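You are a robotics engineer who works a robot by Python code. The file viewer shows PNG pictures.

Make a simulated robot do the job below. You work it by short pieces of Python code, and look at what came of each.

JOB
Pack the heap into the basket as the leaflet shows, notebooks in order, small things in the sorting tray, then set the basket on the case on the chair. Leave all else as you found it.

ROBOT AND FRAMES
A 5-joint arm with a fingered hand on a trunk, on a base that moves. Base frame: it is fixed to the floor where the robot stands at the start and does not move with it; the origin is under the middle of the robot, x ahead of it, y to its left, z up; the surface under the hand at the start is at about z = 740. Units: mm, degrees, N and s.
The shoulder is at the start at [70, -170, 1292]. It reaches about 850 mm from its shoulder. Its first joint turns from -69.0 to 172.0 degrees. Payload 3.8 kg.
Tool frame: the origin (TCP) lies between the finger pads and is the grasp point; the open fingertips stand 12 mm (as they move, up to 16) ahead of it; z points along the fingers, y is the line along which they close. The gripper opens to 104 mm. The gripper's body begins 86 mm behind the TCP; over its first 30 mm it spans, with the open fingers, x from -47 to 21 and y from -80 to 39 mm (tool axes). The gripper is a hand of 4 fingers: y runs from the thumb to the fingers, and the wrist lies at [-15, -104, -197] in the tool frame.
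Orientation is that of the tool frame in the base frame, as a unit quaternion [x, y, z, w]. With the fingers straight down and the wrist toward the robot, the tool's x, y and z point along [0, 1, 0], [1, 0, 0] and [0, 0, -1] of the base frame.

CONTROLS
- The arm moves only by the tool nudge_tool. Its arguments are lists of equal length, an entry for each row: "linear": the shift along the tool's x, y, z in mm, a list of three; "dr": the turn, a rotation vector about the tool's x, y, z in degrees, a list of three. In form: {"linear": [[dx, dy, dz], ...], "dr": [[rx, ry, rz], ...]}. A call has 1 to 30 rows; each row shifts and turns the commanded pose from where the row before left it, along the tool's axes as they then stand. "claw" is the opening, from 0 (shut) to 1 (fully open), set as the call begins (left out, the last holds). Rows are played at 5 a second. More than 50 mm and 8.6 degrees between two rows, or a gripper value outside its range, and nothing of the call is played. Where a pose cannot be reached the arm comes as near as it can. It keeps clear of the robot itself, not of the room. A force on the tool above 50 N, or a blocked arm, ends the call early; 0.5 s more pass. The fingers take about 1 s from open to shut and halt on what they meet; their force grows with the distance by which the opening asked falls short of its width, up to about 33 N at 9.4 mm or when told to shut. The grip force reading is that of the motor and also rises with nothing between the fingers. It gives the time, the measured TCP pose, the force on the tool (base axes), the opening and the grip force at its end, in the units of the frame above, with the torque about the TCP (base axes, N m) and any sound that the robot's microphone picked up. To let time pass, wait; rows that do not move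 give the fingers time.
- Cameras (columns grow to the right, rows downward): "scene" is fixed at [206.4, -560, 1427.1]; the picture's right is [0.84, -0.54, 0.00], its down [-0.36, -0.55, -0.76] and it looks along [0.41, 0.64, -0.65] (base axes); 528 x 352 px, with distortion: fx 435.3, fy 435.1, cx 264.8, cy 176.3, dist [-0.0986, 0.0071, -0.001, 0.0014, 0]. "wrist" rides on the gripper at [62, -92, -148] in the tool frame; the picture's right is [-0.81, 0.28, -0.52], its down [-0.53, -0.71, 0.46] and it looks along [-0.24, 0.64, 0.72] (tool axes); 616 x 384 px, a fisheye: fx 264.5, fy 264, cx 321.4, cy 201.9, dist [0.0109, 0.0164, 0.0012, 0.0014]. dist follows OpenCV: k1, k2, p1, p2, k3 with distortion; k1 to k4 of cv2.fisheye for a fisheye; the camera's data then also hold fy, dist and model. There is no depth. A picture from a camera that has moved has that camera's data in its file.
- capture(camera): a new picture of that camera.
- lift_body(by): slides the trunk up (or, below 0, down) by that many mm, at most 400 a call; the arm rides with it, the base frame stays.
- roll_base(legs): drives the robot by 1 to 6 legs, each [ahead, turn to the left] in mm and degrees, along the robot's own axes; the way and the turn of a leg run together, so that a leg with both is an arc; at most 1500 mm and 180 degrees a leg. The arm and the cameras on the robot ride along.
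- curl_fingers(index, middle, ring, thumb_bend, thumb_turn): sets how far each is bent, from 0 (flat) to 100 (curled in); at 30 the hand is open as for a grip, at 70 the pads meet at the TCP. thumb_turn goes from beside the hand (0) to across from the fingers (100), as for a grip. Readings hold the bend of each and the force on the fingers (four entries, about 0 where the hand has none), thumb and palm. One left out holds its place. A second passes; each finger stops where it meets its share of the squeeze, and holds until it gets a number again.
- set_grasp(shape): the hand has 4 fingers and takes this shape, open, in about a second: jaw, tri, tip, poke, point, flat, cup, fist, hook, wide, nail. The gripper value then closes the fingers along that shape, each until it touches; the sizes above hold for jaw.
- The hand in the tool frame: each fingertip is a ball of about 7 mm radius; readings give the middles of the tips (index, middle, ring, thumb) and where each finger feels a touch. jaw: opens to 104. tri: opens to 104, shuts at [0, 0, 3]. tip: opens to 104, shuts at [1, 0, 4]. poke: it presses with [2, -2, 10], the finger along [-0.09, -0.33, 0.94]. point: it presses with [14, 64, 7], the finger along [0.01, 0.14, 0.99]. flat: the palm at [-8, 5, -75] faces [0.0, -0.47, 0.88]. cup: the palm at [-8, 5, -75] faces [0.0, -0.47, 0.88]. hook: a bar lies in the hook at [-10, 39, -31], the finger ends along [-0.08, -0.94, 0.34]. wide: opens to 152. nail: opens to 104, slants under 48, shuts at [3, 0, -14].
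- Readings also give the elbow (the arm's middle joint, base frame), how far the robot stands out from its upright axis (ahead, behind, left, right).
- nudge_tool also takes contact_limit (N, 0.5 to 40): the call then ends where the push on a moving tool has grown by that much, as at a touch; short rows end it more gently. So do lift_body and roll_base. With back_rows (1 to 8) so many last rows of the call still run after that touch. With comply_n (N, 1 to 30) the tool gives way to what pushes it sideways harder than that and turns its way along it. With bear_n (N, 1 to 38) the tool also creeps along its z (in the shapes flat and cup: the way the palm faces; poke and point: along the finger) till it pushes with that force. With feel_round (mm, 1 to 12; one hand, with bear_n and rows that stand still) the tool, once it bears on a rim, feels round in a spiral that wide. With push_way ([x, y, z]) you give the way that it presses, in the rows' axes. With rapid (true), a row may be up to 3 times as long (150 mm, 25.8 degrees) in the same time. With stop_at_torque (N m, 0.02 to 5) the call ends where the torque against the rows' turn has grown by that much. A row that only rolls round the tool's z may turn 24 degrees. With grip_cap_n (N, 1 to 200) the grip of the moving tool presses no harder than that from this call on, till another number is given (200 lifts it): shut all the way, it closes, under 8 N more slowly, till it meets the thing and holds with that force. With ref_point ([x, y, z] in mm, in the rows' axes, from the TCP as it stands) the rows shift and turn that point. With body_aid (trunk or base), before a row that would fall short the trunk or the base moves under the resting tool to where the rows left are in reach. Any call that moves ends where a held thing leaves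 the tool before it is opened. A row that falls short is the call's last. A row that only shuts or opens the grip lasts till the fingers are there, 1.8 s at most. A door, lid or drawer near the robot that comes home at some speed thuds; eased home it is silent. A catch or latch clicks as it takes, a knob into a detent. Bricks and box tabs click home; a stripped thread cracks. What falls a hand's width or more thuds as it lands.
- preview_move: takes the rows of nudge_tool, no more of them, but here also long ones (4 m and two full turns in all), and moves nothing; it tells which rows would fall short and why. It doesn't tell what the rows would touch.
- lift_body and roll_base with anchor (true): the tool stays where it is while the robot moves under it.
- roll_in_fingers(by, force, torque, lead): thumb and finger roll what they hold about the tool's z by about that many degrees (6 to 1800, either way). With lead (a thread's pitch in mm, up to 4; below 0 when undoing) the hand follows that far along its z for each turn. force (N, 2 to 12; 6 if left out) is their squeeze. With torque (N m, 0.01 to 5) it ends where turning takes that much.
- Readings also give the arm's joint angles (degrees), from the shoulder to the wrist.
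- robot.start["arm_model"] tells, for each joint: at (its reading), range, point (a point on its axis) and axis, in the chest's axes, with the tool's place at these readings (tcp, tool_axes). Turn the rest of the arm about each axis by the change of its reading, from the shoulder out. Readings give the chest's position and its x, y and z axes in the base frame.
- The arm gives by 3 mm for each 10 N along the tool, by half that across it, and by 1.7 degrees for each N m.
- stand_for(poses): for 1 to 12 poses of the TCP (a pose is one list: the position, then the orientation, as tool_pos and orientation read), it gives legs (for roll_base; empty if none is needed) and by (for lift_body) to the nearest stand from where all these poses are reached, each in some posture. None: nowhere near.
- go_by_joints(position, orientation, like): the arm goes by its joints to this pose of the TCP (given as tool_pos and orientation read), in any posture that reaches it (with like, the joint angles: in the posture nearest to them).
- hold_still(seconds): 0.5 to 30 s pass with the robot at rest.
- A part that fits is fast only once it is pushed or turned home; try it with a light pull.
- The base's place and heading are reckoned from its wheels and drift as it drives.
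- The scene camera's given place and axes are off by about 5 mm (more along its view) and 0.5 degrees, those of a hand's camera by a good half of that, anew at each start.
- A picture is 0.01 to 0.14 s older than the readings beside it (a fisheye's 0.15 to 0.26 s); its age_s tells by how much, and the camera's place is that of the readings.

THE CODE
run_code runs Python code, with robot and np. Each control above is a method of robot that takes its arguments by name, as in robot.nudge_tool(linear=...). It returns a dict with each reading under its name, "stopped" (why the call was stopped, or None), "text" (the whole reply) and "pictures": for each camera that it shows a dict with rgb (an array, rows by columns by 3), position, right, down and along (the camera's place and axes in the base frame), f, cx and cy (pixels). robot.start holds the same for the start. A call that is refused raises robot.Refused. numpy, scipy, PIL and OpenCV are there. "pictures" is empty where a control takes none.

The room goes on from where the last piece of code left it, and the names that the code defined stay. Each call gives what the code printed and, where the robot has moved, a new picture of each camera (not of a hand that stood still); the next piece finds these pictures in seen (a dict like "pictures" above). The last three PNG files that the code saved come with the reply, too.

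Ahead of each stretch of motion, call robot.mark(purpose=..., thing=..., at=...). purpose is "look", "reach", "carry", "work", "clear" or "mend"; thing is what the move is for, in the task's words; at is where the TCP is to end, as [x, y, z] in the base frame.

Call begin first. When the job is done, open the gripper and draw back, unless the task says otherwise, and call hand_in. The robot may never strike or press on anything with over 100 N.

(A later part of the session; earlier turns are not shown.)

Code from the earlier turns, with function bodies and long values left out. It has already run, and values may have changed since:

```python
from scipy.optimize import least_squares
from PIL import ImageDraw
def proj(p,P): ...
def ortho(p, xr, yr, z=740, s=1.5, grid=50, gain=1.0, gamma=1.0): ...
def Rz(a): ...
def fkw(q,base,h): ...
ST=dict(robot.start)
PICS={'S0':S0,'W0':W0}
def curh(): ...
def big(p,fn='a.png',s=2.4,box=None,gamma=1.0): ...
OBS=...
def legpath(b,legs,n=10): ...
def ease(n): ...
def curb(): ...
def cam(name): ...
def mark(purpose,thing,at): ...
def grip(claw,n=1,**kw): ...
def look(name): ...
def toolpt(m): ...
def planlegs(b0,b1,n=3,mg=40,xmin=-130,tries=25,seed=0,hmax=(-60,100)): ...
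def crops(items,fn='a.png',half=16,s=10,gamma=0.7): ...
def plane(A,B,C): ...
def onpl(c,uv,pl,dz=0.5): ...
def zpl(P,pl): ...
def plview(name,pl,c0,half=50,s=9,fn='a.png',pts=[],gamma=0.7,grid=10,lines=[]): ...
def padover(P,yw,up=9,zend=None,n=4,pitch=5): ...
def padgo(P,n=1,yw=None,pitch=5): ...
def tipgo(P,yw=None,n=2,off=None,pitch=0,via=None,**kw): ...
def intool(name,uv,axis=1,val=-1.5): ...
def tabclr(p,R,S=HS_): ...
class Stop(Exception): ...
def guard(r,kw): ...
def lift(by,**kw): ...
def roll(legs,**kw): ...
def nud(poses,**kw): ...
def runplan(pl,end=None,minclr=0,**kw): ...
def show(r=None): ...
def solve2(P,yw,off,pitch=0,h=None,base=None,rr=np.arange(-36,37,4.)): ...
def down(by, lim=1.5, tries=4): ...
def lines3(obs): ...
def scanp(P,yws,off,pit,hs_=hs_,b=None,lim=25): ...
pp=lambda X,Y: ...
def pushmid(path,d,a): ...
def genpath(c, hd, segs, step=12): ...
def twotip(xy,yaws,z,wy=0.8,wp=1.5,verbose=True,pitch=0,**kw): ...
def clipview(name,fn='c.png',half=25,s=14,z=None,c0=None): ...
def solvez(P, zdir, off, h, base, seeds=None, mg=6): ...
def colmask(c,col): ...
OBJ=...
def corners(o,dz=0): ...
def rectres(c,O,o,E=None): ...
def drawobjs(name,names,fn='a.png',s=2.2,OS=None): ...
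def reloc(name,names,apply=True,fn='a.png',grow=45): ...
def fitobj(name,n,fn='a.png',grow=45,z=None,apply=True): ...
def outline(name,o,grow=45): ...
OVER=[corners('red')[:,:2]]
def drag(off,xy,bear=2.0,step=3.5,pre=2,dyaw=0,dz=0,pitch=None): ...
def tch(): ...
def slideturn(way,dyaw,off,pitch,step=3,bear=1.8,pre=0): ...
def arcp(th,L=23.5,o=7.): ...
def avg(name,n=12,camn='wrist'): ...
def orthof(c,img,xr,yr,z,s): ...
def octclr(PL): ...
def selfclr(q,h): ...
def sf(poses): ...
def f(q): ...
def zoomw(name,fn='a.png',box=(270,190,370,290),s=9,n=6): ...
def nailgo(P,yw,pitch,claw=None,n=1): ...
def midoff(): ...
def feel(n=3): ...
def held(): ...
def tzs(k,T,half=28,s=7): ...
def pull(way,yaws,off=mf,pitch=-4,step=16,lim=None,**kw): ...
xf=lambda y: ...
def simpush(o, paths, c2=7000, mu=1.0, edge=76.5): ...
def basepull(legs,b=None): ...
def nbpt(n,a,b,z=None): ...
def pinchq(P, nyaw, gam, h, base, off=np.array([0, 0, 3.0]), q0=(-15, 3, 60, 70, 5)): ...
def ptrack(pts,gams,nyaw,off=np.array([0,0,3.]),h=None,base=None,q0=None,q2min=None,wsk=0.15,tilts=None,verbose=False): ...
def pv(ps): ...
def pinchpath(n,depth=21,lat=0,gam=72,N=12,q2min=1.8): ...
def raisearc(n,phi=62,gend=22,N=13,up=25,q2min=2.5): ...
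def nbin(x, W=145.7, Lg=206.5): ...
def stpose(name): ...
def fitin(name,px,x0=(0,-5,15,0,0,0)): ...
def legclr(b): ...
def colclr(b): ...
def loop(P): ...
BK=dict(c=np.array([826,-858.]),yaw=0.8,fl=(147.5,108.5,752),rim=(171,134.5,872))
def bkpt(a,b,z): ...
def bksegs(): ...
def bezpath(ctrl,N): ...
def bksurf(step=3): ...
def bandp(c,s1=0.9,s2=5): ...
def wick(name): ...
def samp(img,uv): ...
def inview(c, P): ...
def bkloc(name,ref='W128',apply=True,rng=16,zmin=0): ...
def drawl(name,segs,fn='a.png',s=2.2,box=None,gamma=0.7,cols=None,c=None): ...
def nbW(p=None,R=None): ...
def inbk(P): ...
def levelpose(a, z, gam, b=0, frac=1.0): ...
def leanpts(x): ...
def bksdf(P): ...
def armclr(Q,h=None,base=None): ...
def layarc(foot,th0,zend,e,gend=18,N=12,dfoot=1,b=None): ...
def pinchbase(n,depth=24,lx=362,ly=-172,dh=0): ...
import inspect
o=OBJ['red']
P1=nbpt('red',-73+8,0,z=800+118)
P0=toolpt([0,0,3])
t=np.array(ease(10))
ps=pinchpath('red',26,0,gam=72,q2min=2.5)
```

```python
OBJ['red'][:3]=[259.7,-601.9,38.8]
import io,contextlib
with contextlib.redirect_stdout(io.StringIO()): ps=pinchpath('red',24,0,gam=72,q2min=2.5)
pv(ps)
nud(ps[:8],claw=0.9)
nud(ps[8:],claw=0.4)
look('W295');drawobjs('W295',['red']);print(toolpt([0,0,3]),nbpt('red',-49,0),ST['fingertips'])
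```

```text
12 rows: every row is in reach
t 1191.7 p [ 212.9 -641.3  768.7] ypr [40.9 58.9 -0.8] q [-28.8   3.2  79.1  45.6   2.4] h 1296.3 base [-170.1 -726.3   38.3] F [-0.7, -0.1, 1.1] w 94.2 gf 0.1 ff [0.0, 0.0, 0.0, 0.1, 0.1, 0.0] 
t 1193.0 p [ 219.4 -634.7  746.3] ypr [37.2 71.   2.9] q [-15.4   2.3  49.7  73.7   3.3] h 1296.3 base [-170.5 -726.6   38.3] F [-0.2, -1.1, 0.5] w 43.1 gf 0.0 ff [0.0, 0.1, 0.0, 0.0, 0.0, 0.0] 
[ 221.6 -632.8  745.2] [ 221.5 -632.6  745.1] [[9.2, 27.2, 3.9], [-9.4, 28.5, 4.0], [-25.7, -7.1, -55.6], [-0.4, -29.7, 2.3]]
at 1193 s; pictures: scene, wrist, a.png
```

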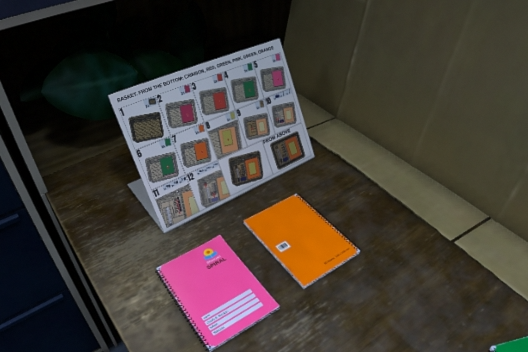

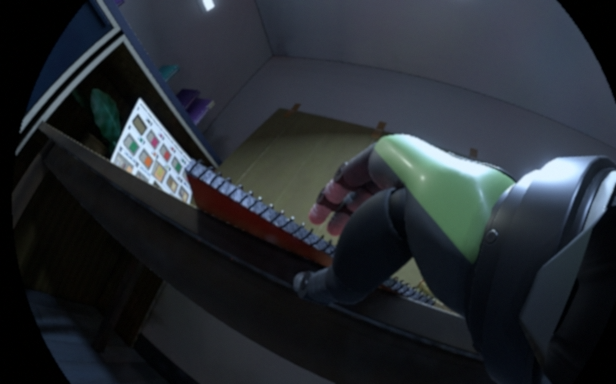

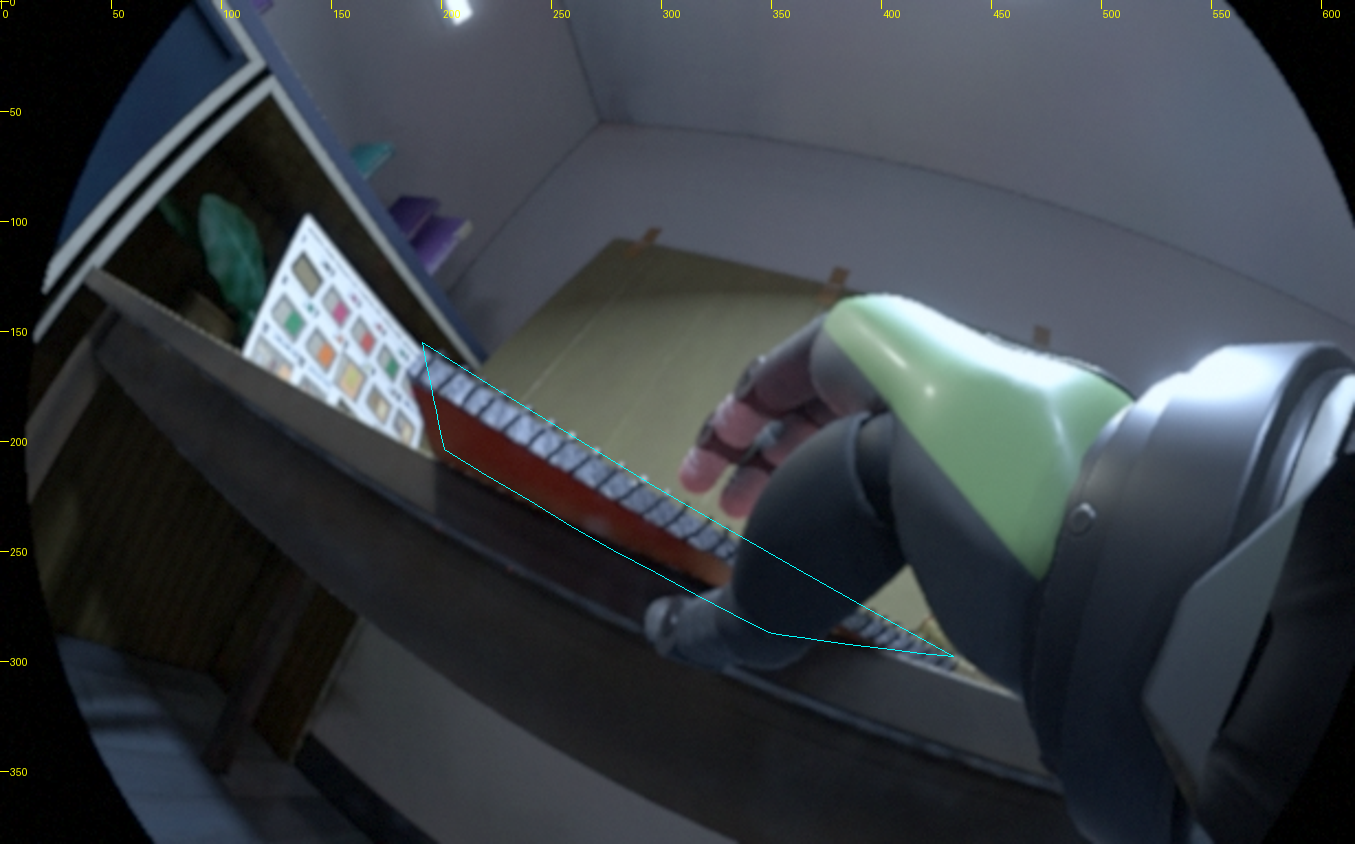

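```python
grip(0,n=4,grip_cap_n=22);look('W296');drawobjs('W296',['red']);print(ST['fingertips'],[l for l in ST['text'].split('\n') if l.startswith('touch')])
ps,Q=raisearc('red');print(Q.round());pv(ps)
```

```text
t 1196.0 p [ 219.7 -634.9  746.6] ypr [36.8 71.9  3.2] q [-14.8   2.2  48.4  75.2   3.3] h 1296.2 base [-171.8 -728.1   38.3] F [1.0, -1.4, 2.8] w 2.9 gf 22.0 ff [15.6, 9.9, 0.0, 0.1, 22.3, 0.0] 
    ['mean force: [0.13, -0.06, 1.17]', 'touch: [[9.9, 2.7, 6.3], [-5.5, 4.2, 8.0], -, [1.0, -7.1, 1.0]]']
[[7.4, 6.6, 4.2], [-7.4, 8.5, 2.5], [-24.2, -5.0, -65.3], [-0.3, -11.5, 1.6]] ['touch: [[6.2, 2.9, 6.7], [-4.7, 4.3, 8.0], -, [1.2, -7.1, 0.9]]']
[[-17.   2.  53.  72.   3.]
 [-20.   2.  61.  65.   3.]
 [-24.   3.  71.  56.   3.]
 [-27.   3.  80.  46.   3.]
 [-30.   4.  88.  36.   3.]
 [-32.   4.  96.  26.   3.]
 [-33.   4. 103.  16.   4.]
 [-33.   5. 109.   4.   4.]
 [-32.   5. 115.  -7.   4.]
 [-29.   5. 120. -20.   4.]
 [-26.   4. 124. -33.   4.]
 [-22.   4. 127. -44.   4.]
 [-20.   4. 128. -49.   4.]]
13 rows: every row is in reach
at 1197 s; pictures: scene, wrist, a.png
```

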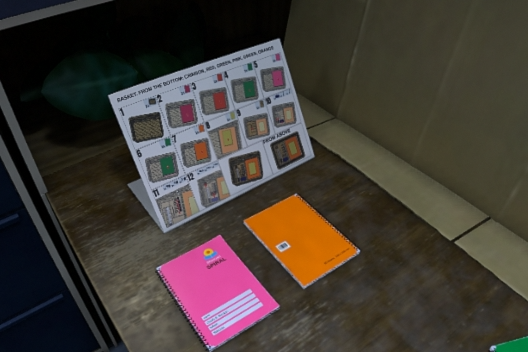

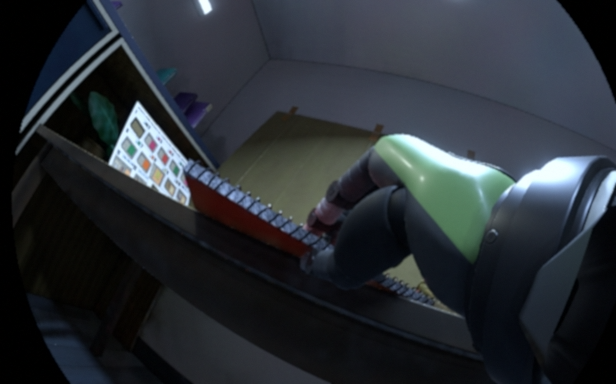

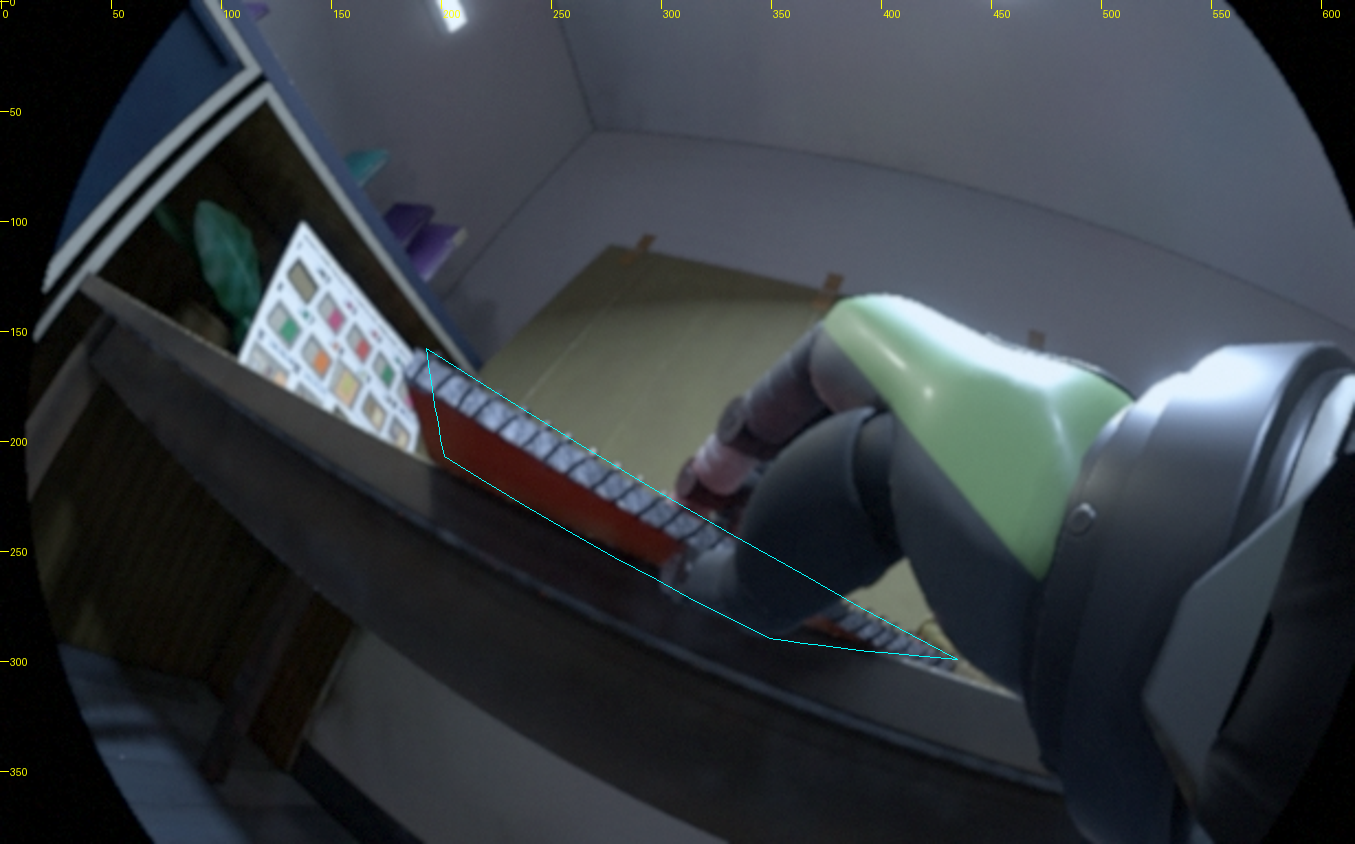

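```python
mark('carry','red notebook',bkpt(70,0,775))
nud(ps);look('W297');big(PICS['W297'],'a.png',s=2.2,gamma=0.7);print(ST['fingertips'],[l for l in ST['text'].split('\n') if l.startswith(('touch','mean'))])
```

```text
t 1199.6 p [ 272.2 -592.3  880.1] ypr [37.6 21.3  0.1] q [-19.6   3.5 127.6 -49.7   3.8] h 1296.5 base [-171.4 -726.4   38.3] F [0.1, 0.0, -1.7] w 1.8 gf 21.9 ff [8.0, 12.3, 0.0, 0.1, 20.3, 0.0] 
    ['touch: [[6.8, 1.2, 3.7], [-6.0, 2.6, 3.1], -, [-0.3, -4.9, 1.4]]']
[[10.6, 5.4, 4.0], [-9.2, 7.0, 4.3], [-25.1, -4.6, -64.8], [-0.6, -9.2, 2.3]] ['mean force: [-0.32, -0.14, -1.62]', 'touch: [[10.7, 0.4, 3.4], [-9.1, 2.9, 3.5], -, [-0.8, -4.8, 2.0]]']
at 1200 s; pictures: scene, wrist, a.png
```

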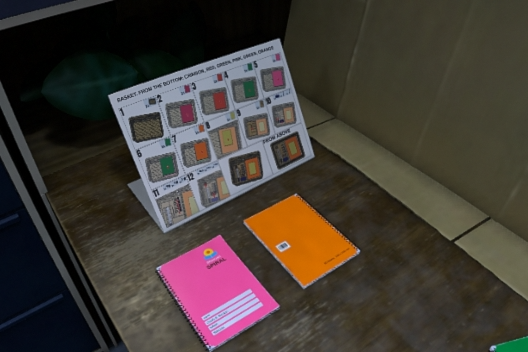

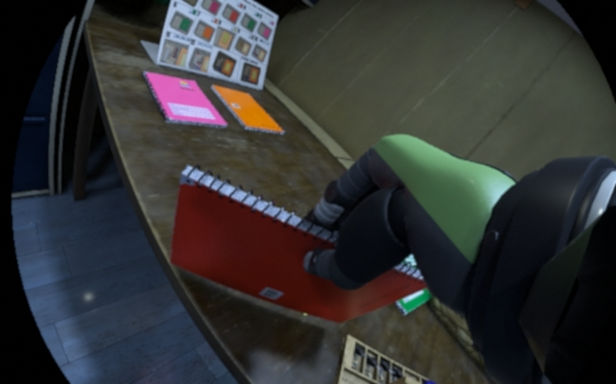

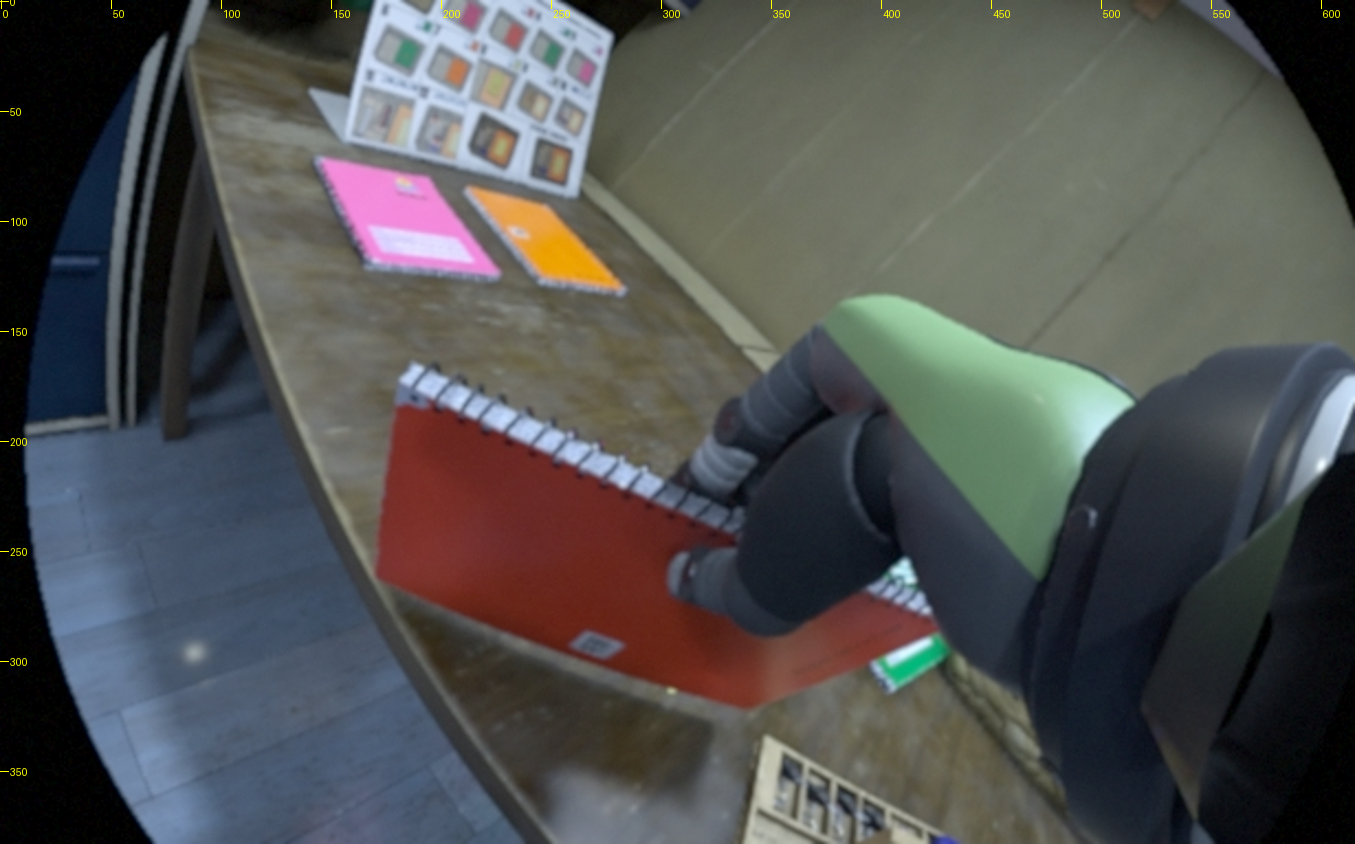

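```python
NI=fitin('W297',[(181,173),(170.5,263),(341,321.5),(np.nan,np.nan)]);print(nbW().round())
print(OVER)
```

```text
[-0.3 -4.6 22.3 -2.8  4.7 -8.7] [ 0.   0.1 -0.1 -0.1  0.1  0.1  0.2]
[[ 191. -525.  891.]
 [ 228. -505.  751.]
 [ 373. -651.  769.]
 [ 336. -671.  909.]]
[array([[ 253.4, -477.4],
       [ 383.7, -637.7],
       [ 270.6, -729.6],
       [ 140.3, -569.3]])]
at 1200 s; pictures: none, as the robot has not moved
```

```python
def drawnb(name,fn='a.png',s=2.2,x=None):
    c=cam(name);im=big(PICS[name],fn,s=s,gamma=0.7);d=ImageDraw.Draw(im);p,R=stpose(name);C=p+nbin(NI if x is None else x)@R.T
    for a,b in zip(C,np.roll(C,-1,0)): d.line([tuple(x) for x in (proj(c,a+(b-a)*np.linspace(0,1,15)[:,None])+.5)*s],fill='cyan')
    im.save(fn);return im
drawnb('W297')
OVER=[];OBS.pop('red',None);OBS['heap']=[560,830,-760,-470,760]
L=planlegs(curb(),[138,-714,1],n=3,mg=45,hmax=(-110,60),xmin=-175)
L2=planlegs(curb(),[138,-714,1],n=2,mg=45,hmax=(-110,60),xmin=-175)
```

```text
legs [[14.0, -25.7], [131.0, -16.3], [166.9, 4.6]] cost 1.63 via [[-159.0, -720.0, 13.0], [-29.0, -710.0, -4.0], [138.0, -714.0, 1.0]] col 49
legs [[50.6, -40.6], [262.4, 3.3]] cost 1.71 via [[-124.0, -711.0, -2.0], [138.0, -714.0, 1.0]] col 49
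at 1200 s; pictures: a.png
```

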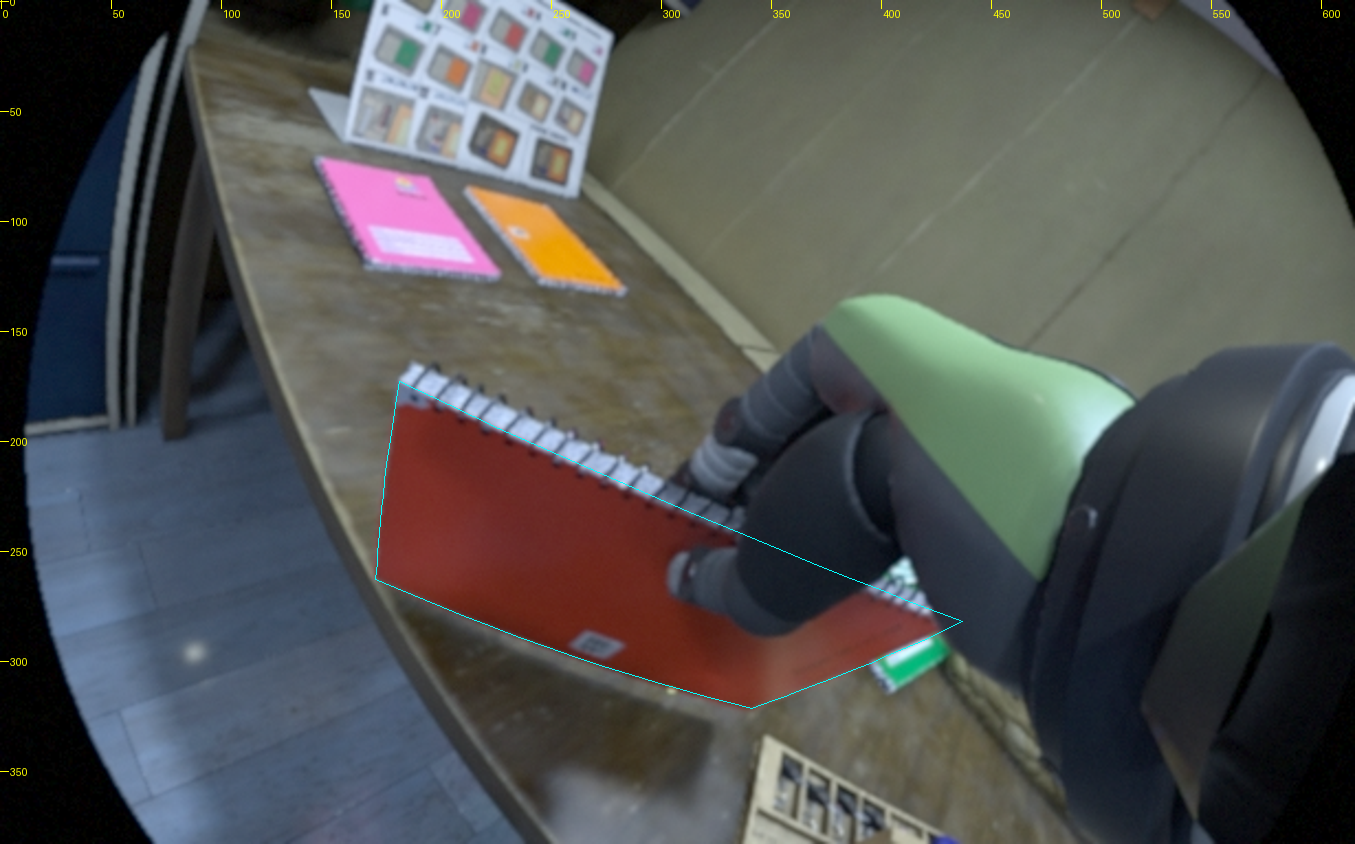

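```python
def bkstand(a,z,gam=30,bx=138,b=0,h=None,q2=4):
    N_=nbin(NI);fw=Rz(BK['yaw'])@[1.,0,0];P=bkpt(a,b,z)
    def f(x):
        q=x[:5];base=np.array([bx,x[5],x[6]]);p,R=fkw(q,base,x[7]);W=p+N_@R.T;e=(W[1]-W[2])/206.5
        return np.r_[W[1:3].mean(0)-P,57*e[2],57*e@fw,np.degrees(np.arctan2(R[:,2]@fw,-R[2,2]))-gam,(q[1]-q2)*0.3,(x[7]-(1400 if h is None else h))*0.01]
    r=least_squares(f,[30,3,60,-20,3,-714,1,1400]);x=r.x;print('q',x[:5].round(1),'base',bx,x[5:7].round(1),'h',x[7].round(),'res',r.fun.round(1),'col',round(colclr(np.array([bx,x[5],x[6]]))));return x
for h in (1330,1380):
  for q2 in (3,6,10): x=bkstand(135,765.5,h=h,q2=q2)
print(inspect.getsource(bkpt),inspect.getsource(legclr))
```

```text
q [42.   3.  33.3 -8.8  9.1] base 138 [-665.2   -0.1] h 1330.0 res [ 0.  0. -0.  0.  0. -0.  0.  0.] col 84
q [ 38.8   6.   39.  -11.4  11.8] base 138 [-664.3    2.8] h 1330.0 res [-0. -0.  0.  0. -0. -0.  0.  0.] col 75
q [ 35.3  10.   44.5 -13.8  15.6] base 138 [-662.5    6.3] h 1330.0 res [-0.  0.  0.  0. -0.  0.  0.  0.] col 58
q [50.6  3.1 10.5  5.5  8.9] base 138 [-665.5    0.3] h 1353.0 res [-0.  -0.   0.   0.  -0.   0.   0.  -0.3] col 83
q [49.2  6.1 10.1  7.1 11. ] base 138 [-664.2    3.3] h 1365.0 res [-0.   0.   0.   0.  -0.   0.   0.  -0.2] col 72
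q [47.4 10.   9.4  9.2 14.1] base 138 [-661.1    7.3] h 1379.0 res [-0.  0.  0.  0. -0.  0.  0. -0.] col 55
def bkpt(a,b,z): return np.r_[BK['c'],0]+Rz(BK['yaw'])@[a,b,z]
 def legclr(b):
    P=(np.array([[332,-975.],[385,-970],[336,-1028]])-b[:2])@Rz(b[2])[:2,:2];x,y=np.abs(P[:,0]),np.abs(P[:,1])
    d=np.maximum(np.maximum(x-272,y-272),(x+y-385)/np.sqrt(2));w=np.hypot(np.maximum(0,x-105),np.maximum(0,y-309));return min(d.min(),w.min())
at 1200 s; pictures: none, as the robot has not moved
```

```python
x=bkstand(135,765.5,h=1285,q2=5,bx=142)
L=planlegs(curb(),[142,x[5],x[6]],n=2,mg=45,hmax=(-110,60),xmin=-175)
P=legpath(curb(),L,n=6);Wl=(nbW()-np.r_[curb()[:2],0])@Rz(curb()[2])
for b in P[::2]: print((Wl@Rz(b[2]).T+np.r_[b[:2],85])[1:3].round().tolist())
lift(85);roll(L);look('W298');drawnb('W298')
```

```text
q [ 35.9   5.   53.8 -23.2  11.1] base 142 [-667.3    1.7] h 1285.0 res [ 0. -0. -0. -0.  0. -0.  0.  0.] col 76
legs [[99.9, -29.8], [223.8, -6.9]] cost 1.44 via [[-81.0, -687.0, 9.0], [142.0, -667.0, 2.0]] col 76
[[228.0, -505.0, 836.0], [373.0, -651.0, 854.0]]
[[288.0, -559.0, 836.0], [406.0, -728.0, 854.0]]
[[337.0, -623.0, 836.0], [424.0, -809.0, 854.0]]
[[375.0, -694.0, 836.0], [429.0, -893.0, 854.0]]
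[[449.0, -703.0, 836.0], [494.0, -903.0, 854.0]]
[[522.0, -714.0, 836.0], [559.0, -916.0, 854.0]]
[[594.0, -729.0, 836.0], [624.0, -932.0, 854.0]]
t 1201.7 p [ 272.2 -591.   962.9] ypr [37.6 21.3  0.1] q [-19.6   3.6 127.5 -49.7   3.9] h 1381.1 base [-172.1 -726.9   38.3] F [-0.3, 0.1, -1.6] w 2.5 gf 22.1 ff [11.0, 7.1, 0.1, 0.0, 18.4, 0.1] 
    ['touch: [[6.4, 3.9, 4.8], [-11.3, 1.0, 2.1], -, [-0.1, -5.6, 2.9]]']
t 1205.5 p [ 588.2 -815.4  965.9] ypr [ 1.6 21.4 -0.2] q [-19.6   3.6 127.7 -49.9   3.9] h 1379.6 base [ 148.  -665.3    2.5] F [-0.7, 0.9, -1.5] w 2.4 gf 21.4 ff [12.3, 8.3, 0.1, 0.0, 21.0, 0.0] 
    ['touch: [[12.1, 0.3, 3.2], [-10.3, 1.6, 3.2], -, [1.3, -6.4, 2.2]]']
at 1206 s; pictures: scene, wrist, a.png
```

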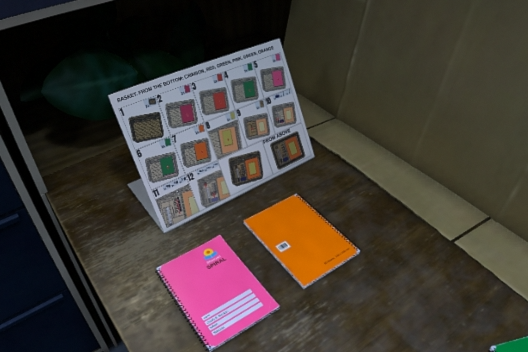

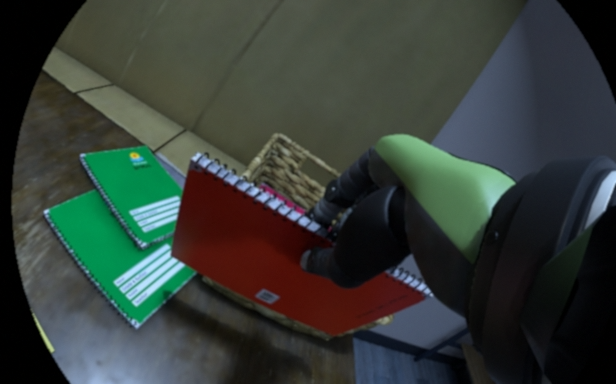

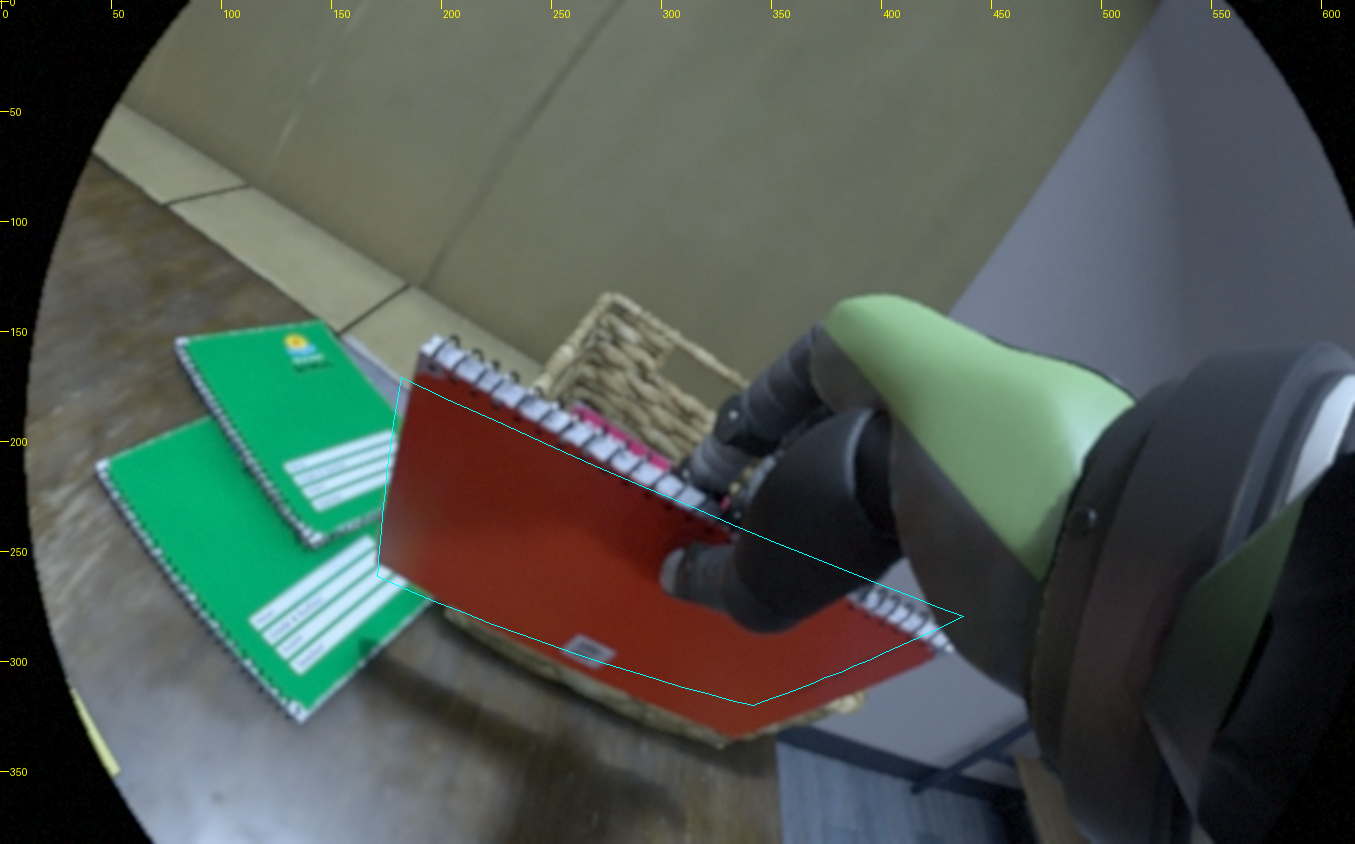

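```python
NI=fitin('W298',[(190,160.5),(171,256),(331,334.5),(431,295.5)]);print(nbW().round(),ST['fingertips'])
reloc('W298',['g1','g2'],fn='b.png');drawnb('W298')
x=bkstand(135,765.5,h=1285,q2=5,bx=142)
```

```text
[ 1.1 -5.  16.4 -1.6  7.4 -1.6] [ 0.3  0.  -1.1 -0.3  1.8  0.  -1.   0.3  0. ]
[[ 575. -711.  976.]
 [ 610. -714.  835.]
 [ 620. -921.  842.]
 [ 585. -917.  983.]] [[11.2, 5.7, 3.4], [-10.6, 6.9, 3.1], [-25.1, -4.6, -64.8], [1.5, -11.0, 1.2]]
reloc shift [-1.4 -6.   0.3] at [ 666.2 -618.1] inliers {'g1': 112, 'g2': 136} 0.61
base [ 147.4 -674.2    2.8]
q [ 33.7   5.   59.1 -26.1   6.7] base 142 [-718.9    5.5] h 1285.0 res [-0. -0. -0.  0.  0. -0.  0.  0.] col 37
at 1206 s; pictures: b.png, a.png
```

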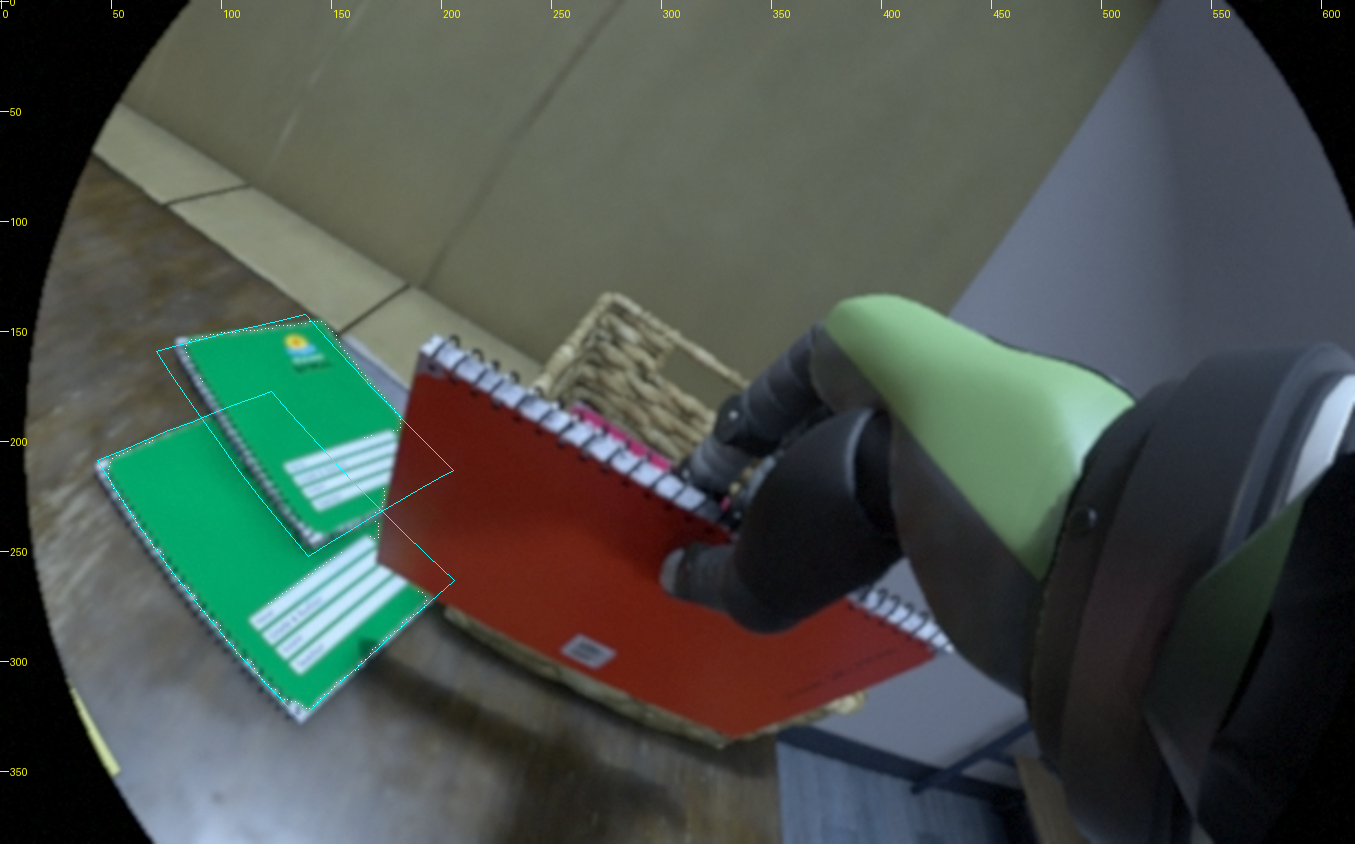

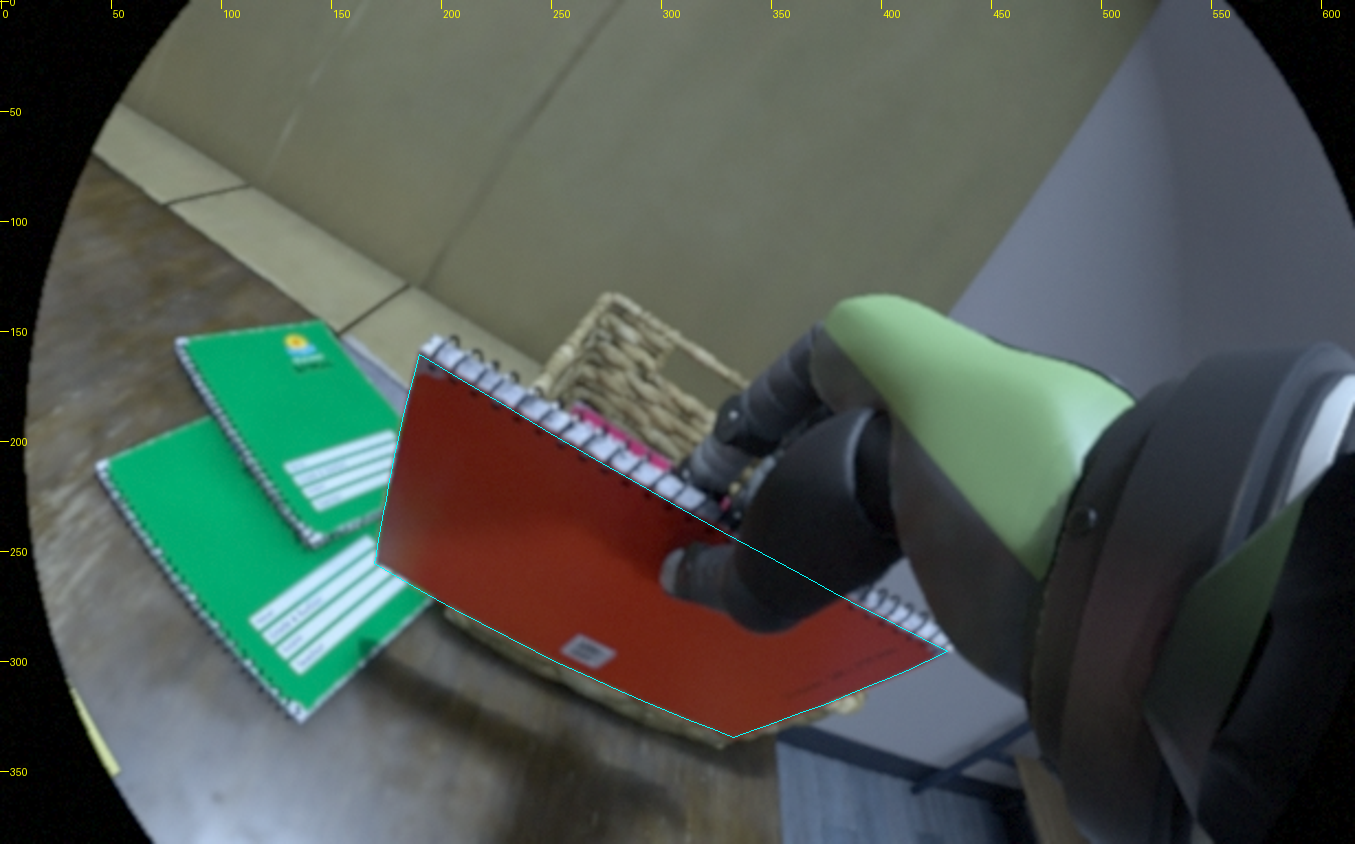

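```python
P0=toolpt([0,0,3]);pts,s=bezpath([P0,P0+[-5,0,90],(700,-858,1045),(900,-858,1032)],12)
g0=21.4
ps,Q=ptrack(pts,g0+(30-g0)*s,0.8,wsk=0.05)
for (p,R),q in zip(ps,Q):
    W=nbW(p,R);e=np.linspace(W[1],W[2],9);print(q.round(),W[1].round(),W[2].round(),bksdf(e).min().round())
if pv(ps): nud(ps);look('W299');drawnb('W299');print(ST['fingertips'])
```

```text
[-19.   4. 130. -52.   4.] [ 611. -721.  849.] [ 621. -927.  856.] 35.0
[-17.   5. 133. -57.   5.] [ 622. -724.  875.] [ 630. -930.  882.] 24.0
[-11.   6. 133. -62.   7.] [ 651. -730.  897.] [ 655. -937.  904.] 20.0
[ -5.   7. 129. -63.   8.] [ 686. -737.  907.] [ 687. -944.  914.] 31.0
[ -0.   8. 124. -62.   9.] [ 723. -743.  912.] [ 721. -950.  919.] 37.0
[  5.   8. 118. -60.   9.] [ 760. -748.  914.] [ 755. -955.  921.] 41.0
[ 10.   8. 111. -57.   9.] [ 796. -752.  914.] [ 790. -959.  921.] 43.0
[ 14.   7. 103. -54.   8.] [ 832. -755.  914.] [ 826. -962.  921.] 44.0
[ 19.   7.  95. -50.   8.] [ 869. -758.  913.] [ 861. -964.  920.] 45.0
[ 24.   7.  86. -45.   7.] [ 905. -759.  911.] [ 897. -965.  918.] 45.0
[ 29.   6.  78. -41.   6.] [ 933. -759.  910.] [ 926. -966.  917.] 44.0
[ 31.   6.  74. -38.   6.] [ 947. -759.  909.] [ 940. -966.  916.] 43.0
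12 rows: every row is in reach
t 1208.9 p [ 897.1 -856.9 1031.4] ypr [-2.7 29.9  0.1] q [ 30.8   6.1  74.3 -38.4   5.8] h 1380.3 base [ 148.6 -673.8    2.8] F [0.0, 0.1, -1.2] w 1.4 gf 21.7 ff [12.6, 7.5, 0.0, 0.0, 20.6, 0.0] 
    ['touch: [[7.7, 1.0, 3.5], [-10.5, 0.8, 2.9], -, [0.8, -6.3, 3.3]]']
[[8.9, 5.8, 4.2], [-10.7, 6.1, 3.4], [-25.1, -4.6, -64.8], [0.5, -10.9, 2.9]]
at 1209 s; pictures: scene, wrist, a.png
```

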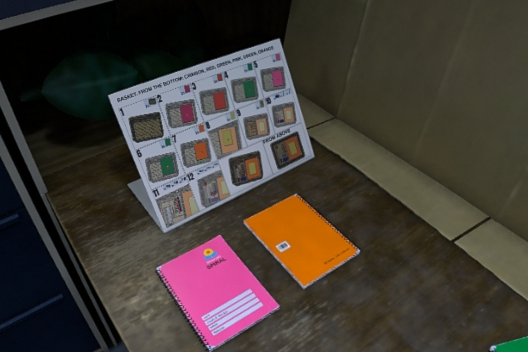

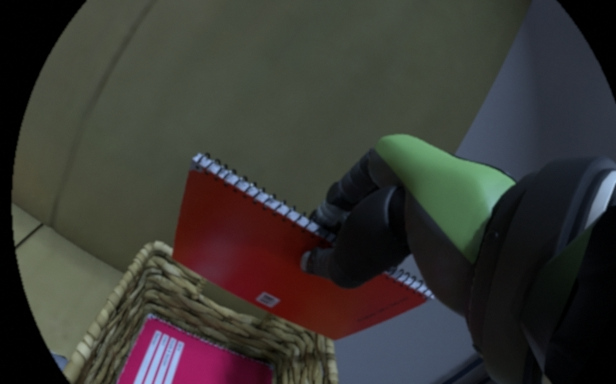

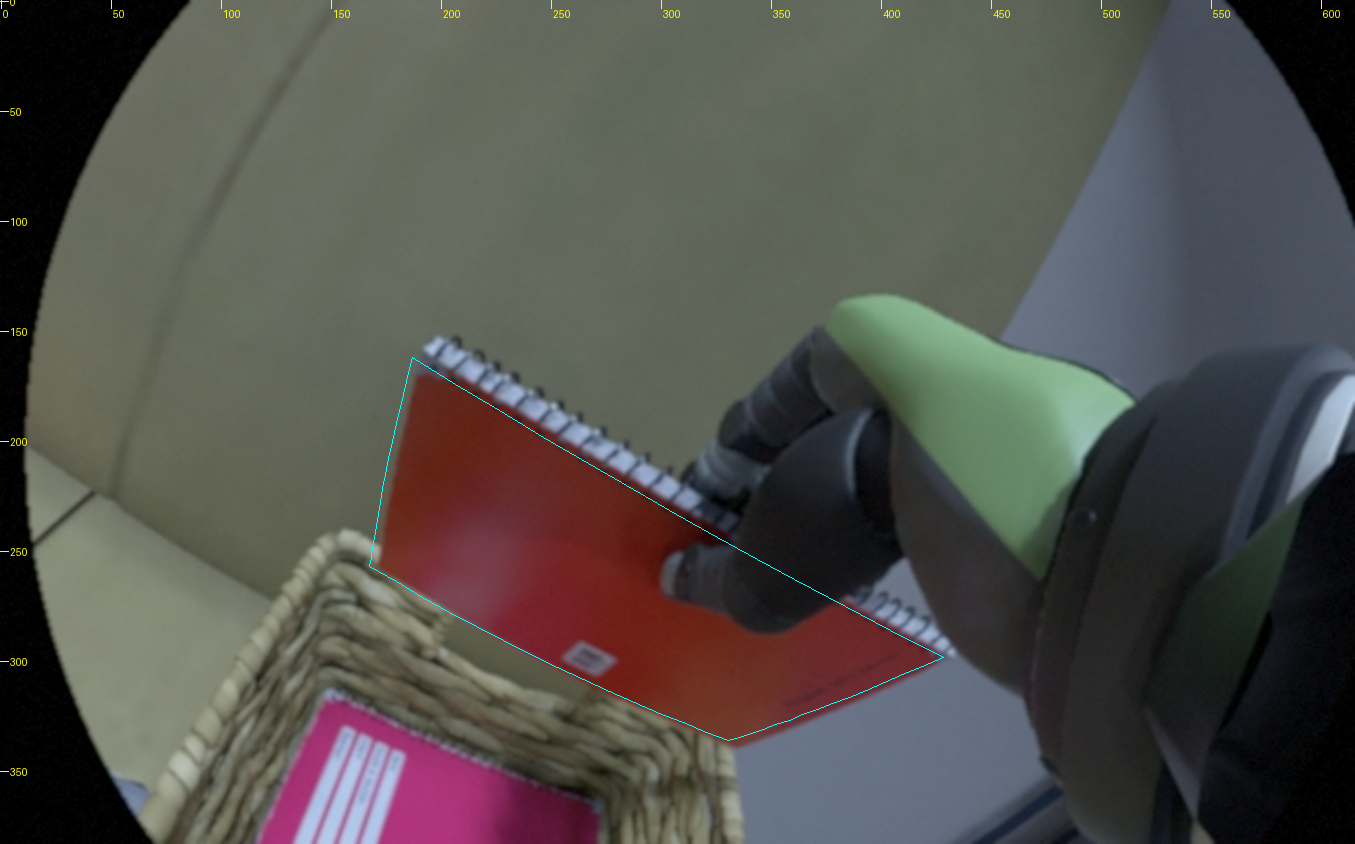

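```python
bkloc('W299',zmin=770)
NI=fitin('W299',[(190.5,161),(172.5,257.5),(333,339),(433.5,298)]);print([inbk(w).round(1) for w in nbW()])
fitobj('W299','crimson',apply=False,fn='b.png')
im=drawnb('W299')
for z in (900,765.5):
  pass
x=bkstand(135,765.5,h=1285,q2=5,bx=curb()[0])
```

```text
basket seen shifted by [ 2.3 -5.2  2.2  3. ] ncc [   0.8 2047.7] next [np.float32(0.74), np.float32(0.51), np.float32(0.48), np.float32(0.48)]
base [ 154.3 -638.4    0.5]
[-0.3 -4.5 18.1 -2.7  7.8 -0.5] [ 0.3 -0.3 -1.   0.1  1.8 -0.3 -1.   0.6  0.2]
[array([  70.5,  110.4, 1041.5]), array([124.4,  98.5, 906.7]), array([ 101. , -106.5,  915.5]), array([  47.1,  -94.5, 1050.3])]
crimson [ 891.1 -858.8   -1. ] moved [-4.7 -3.7 -2.3] n 113 inl 0.81
q [ 30.5   5.   64.3 -28.    7.5] base 154.32987622499988 [-740.5    7.1] h 1285.0 res [ 0. -0.  0.  0. -0. -0.  0.  0.] col 12
at 1209 s; pictures: b.png, a.png
```

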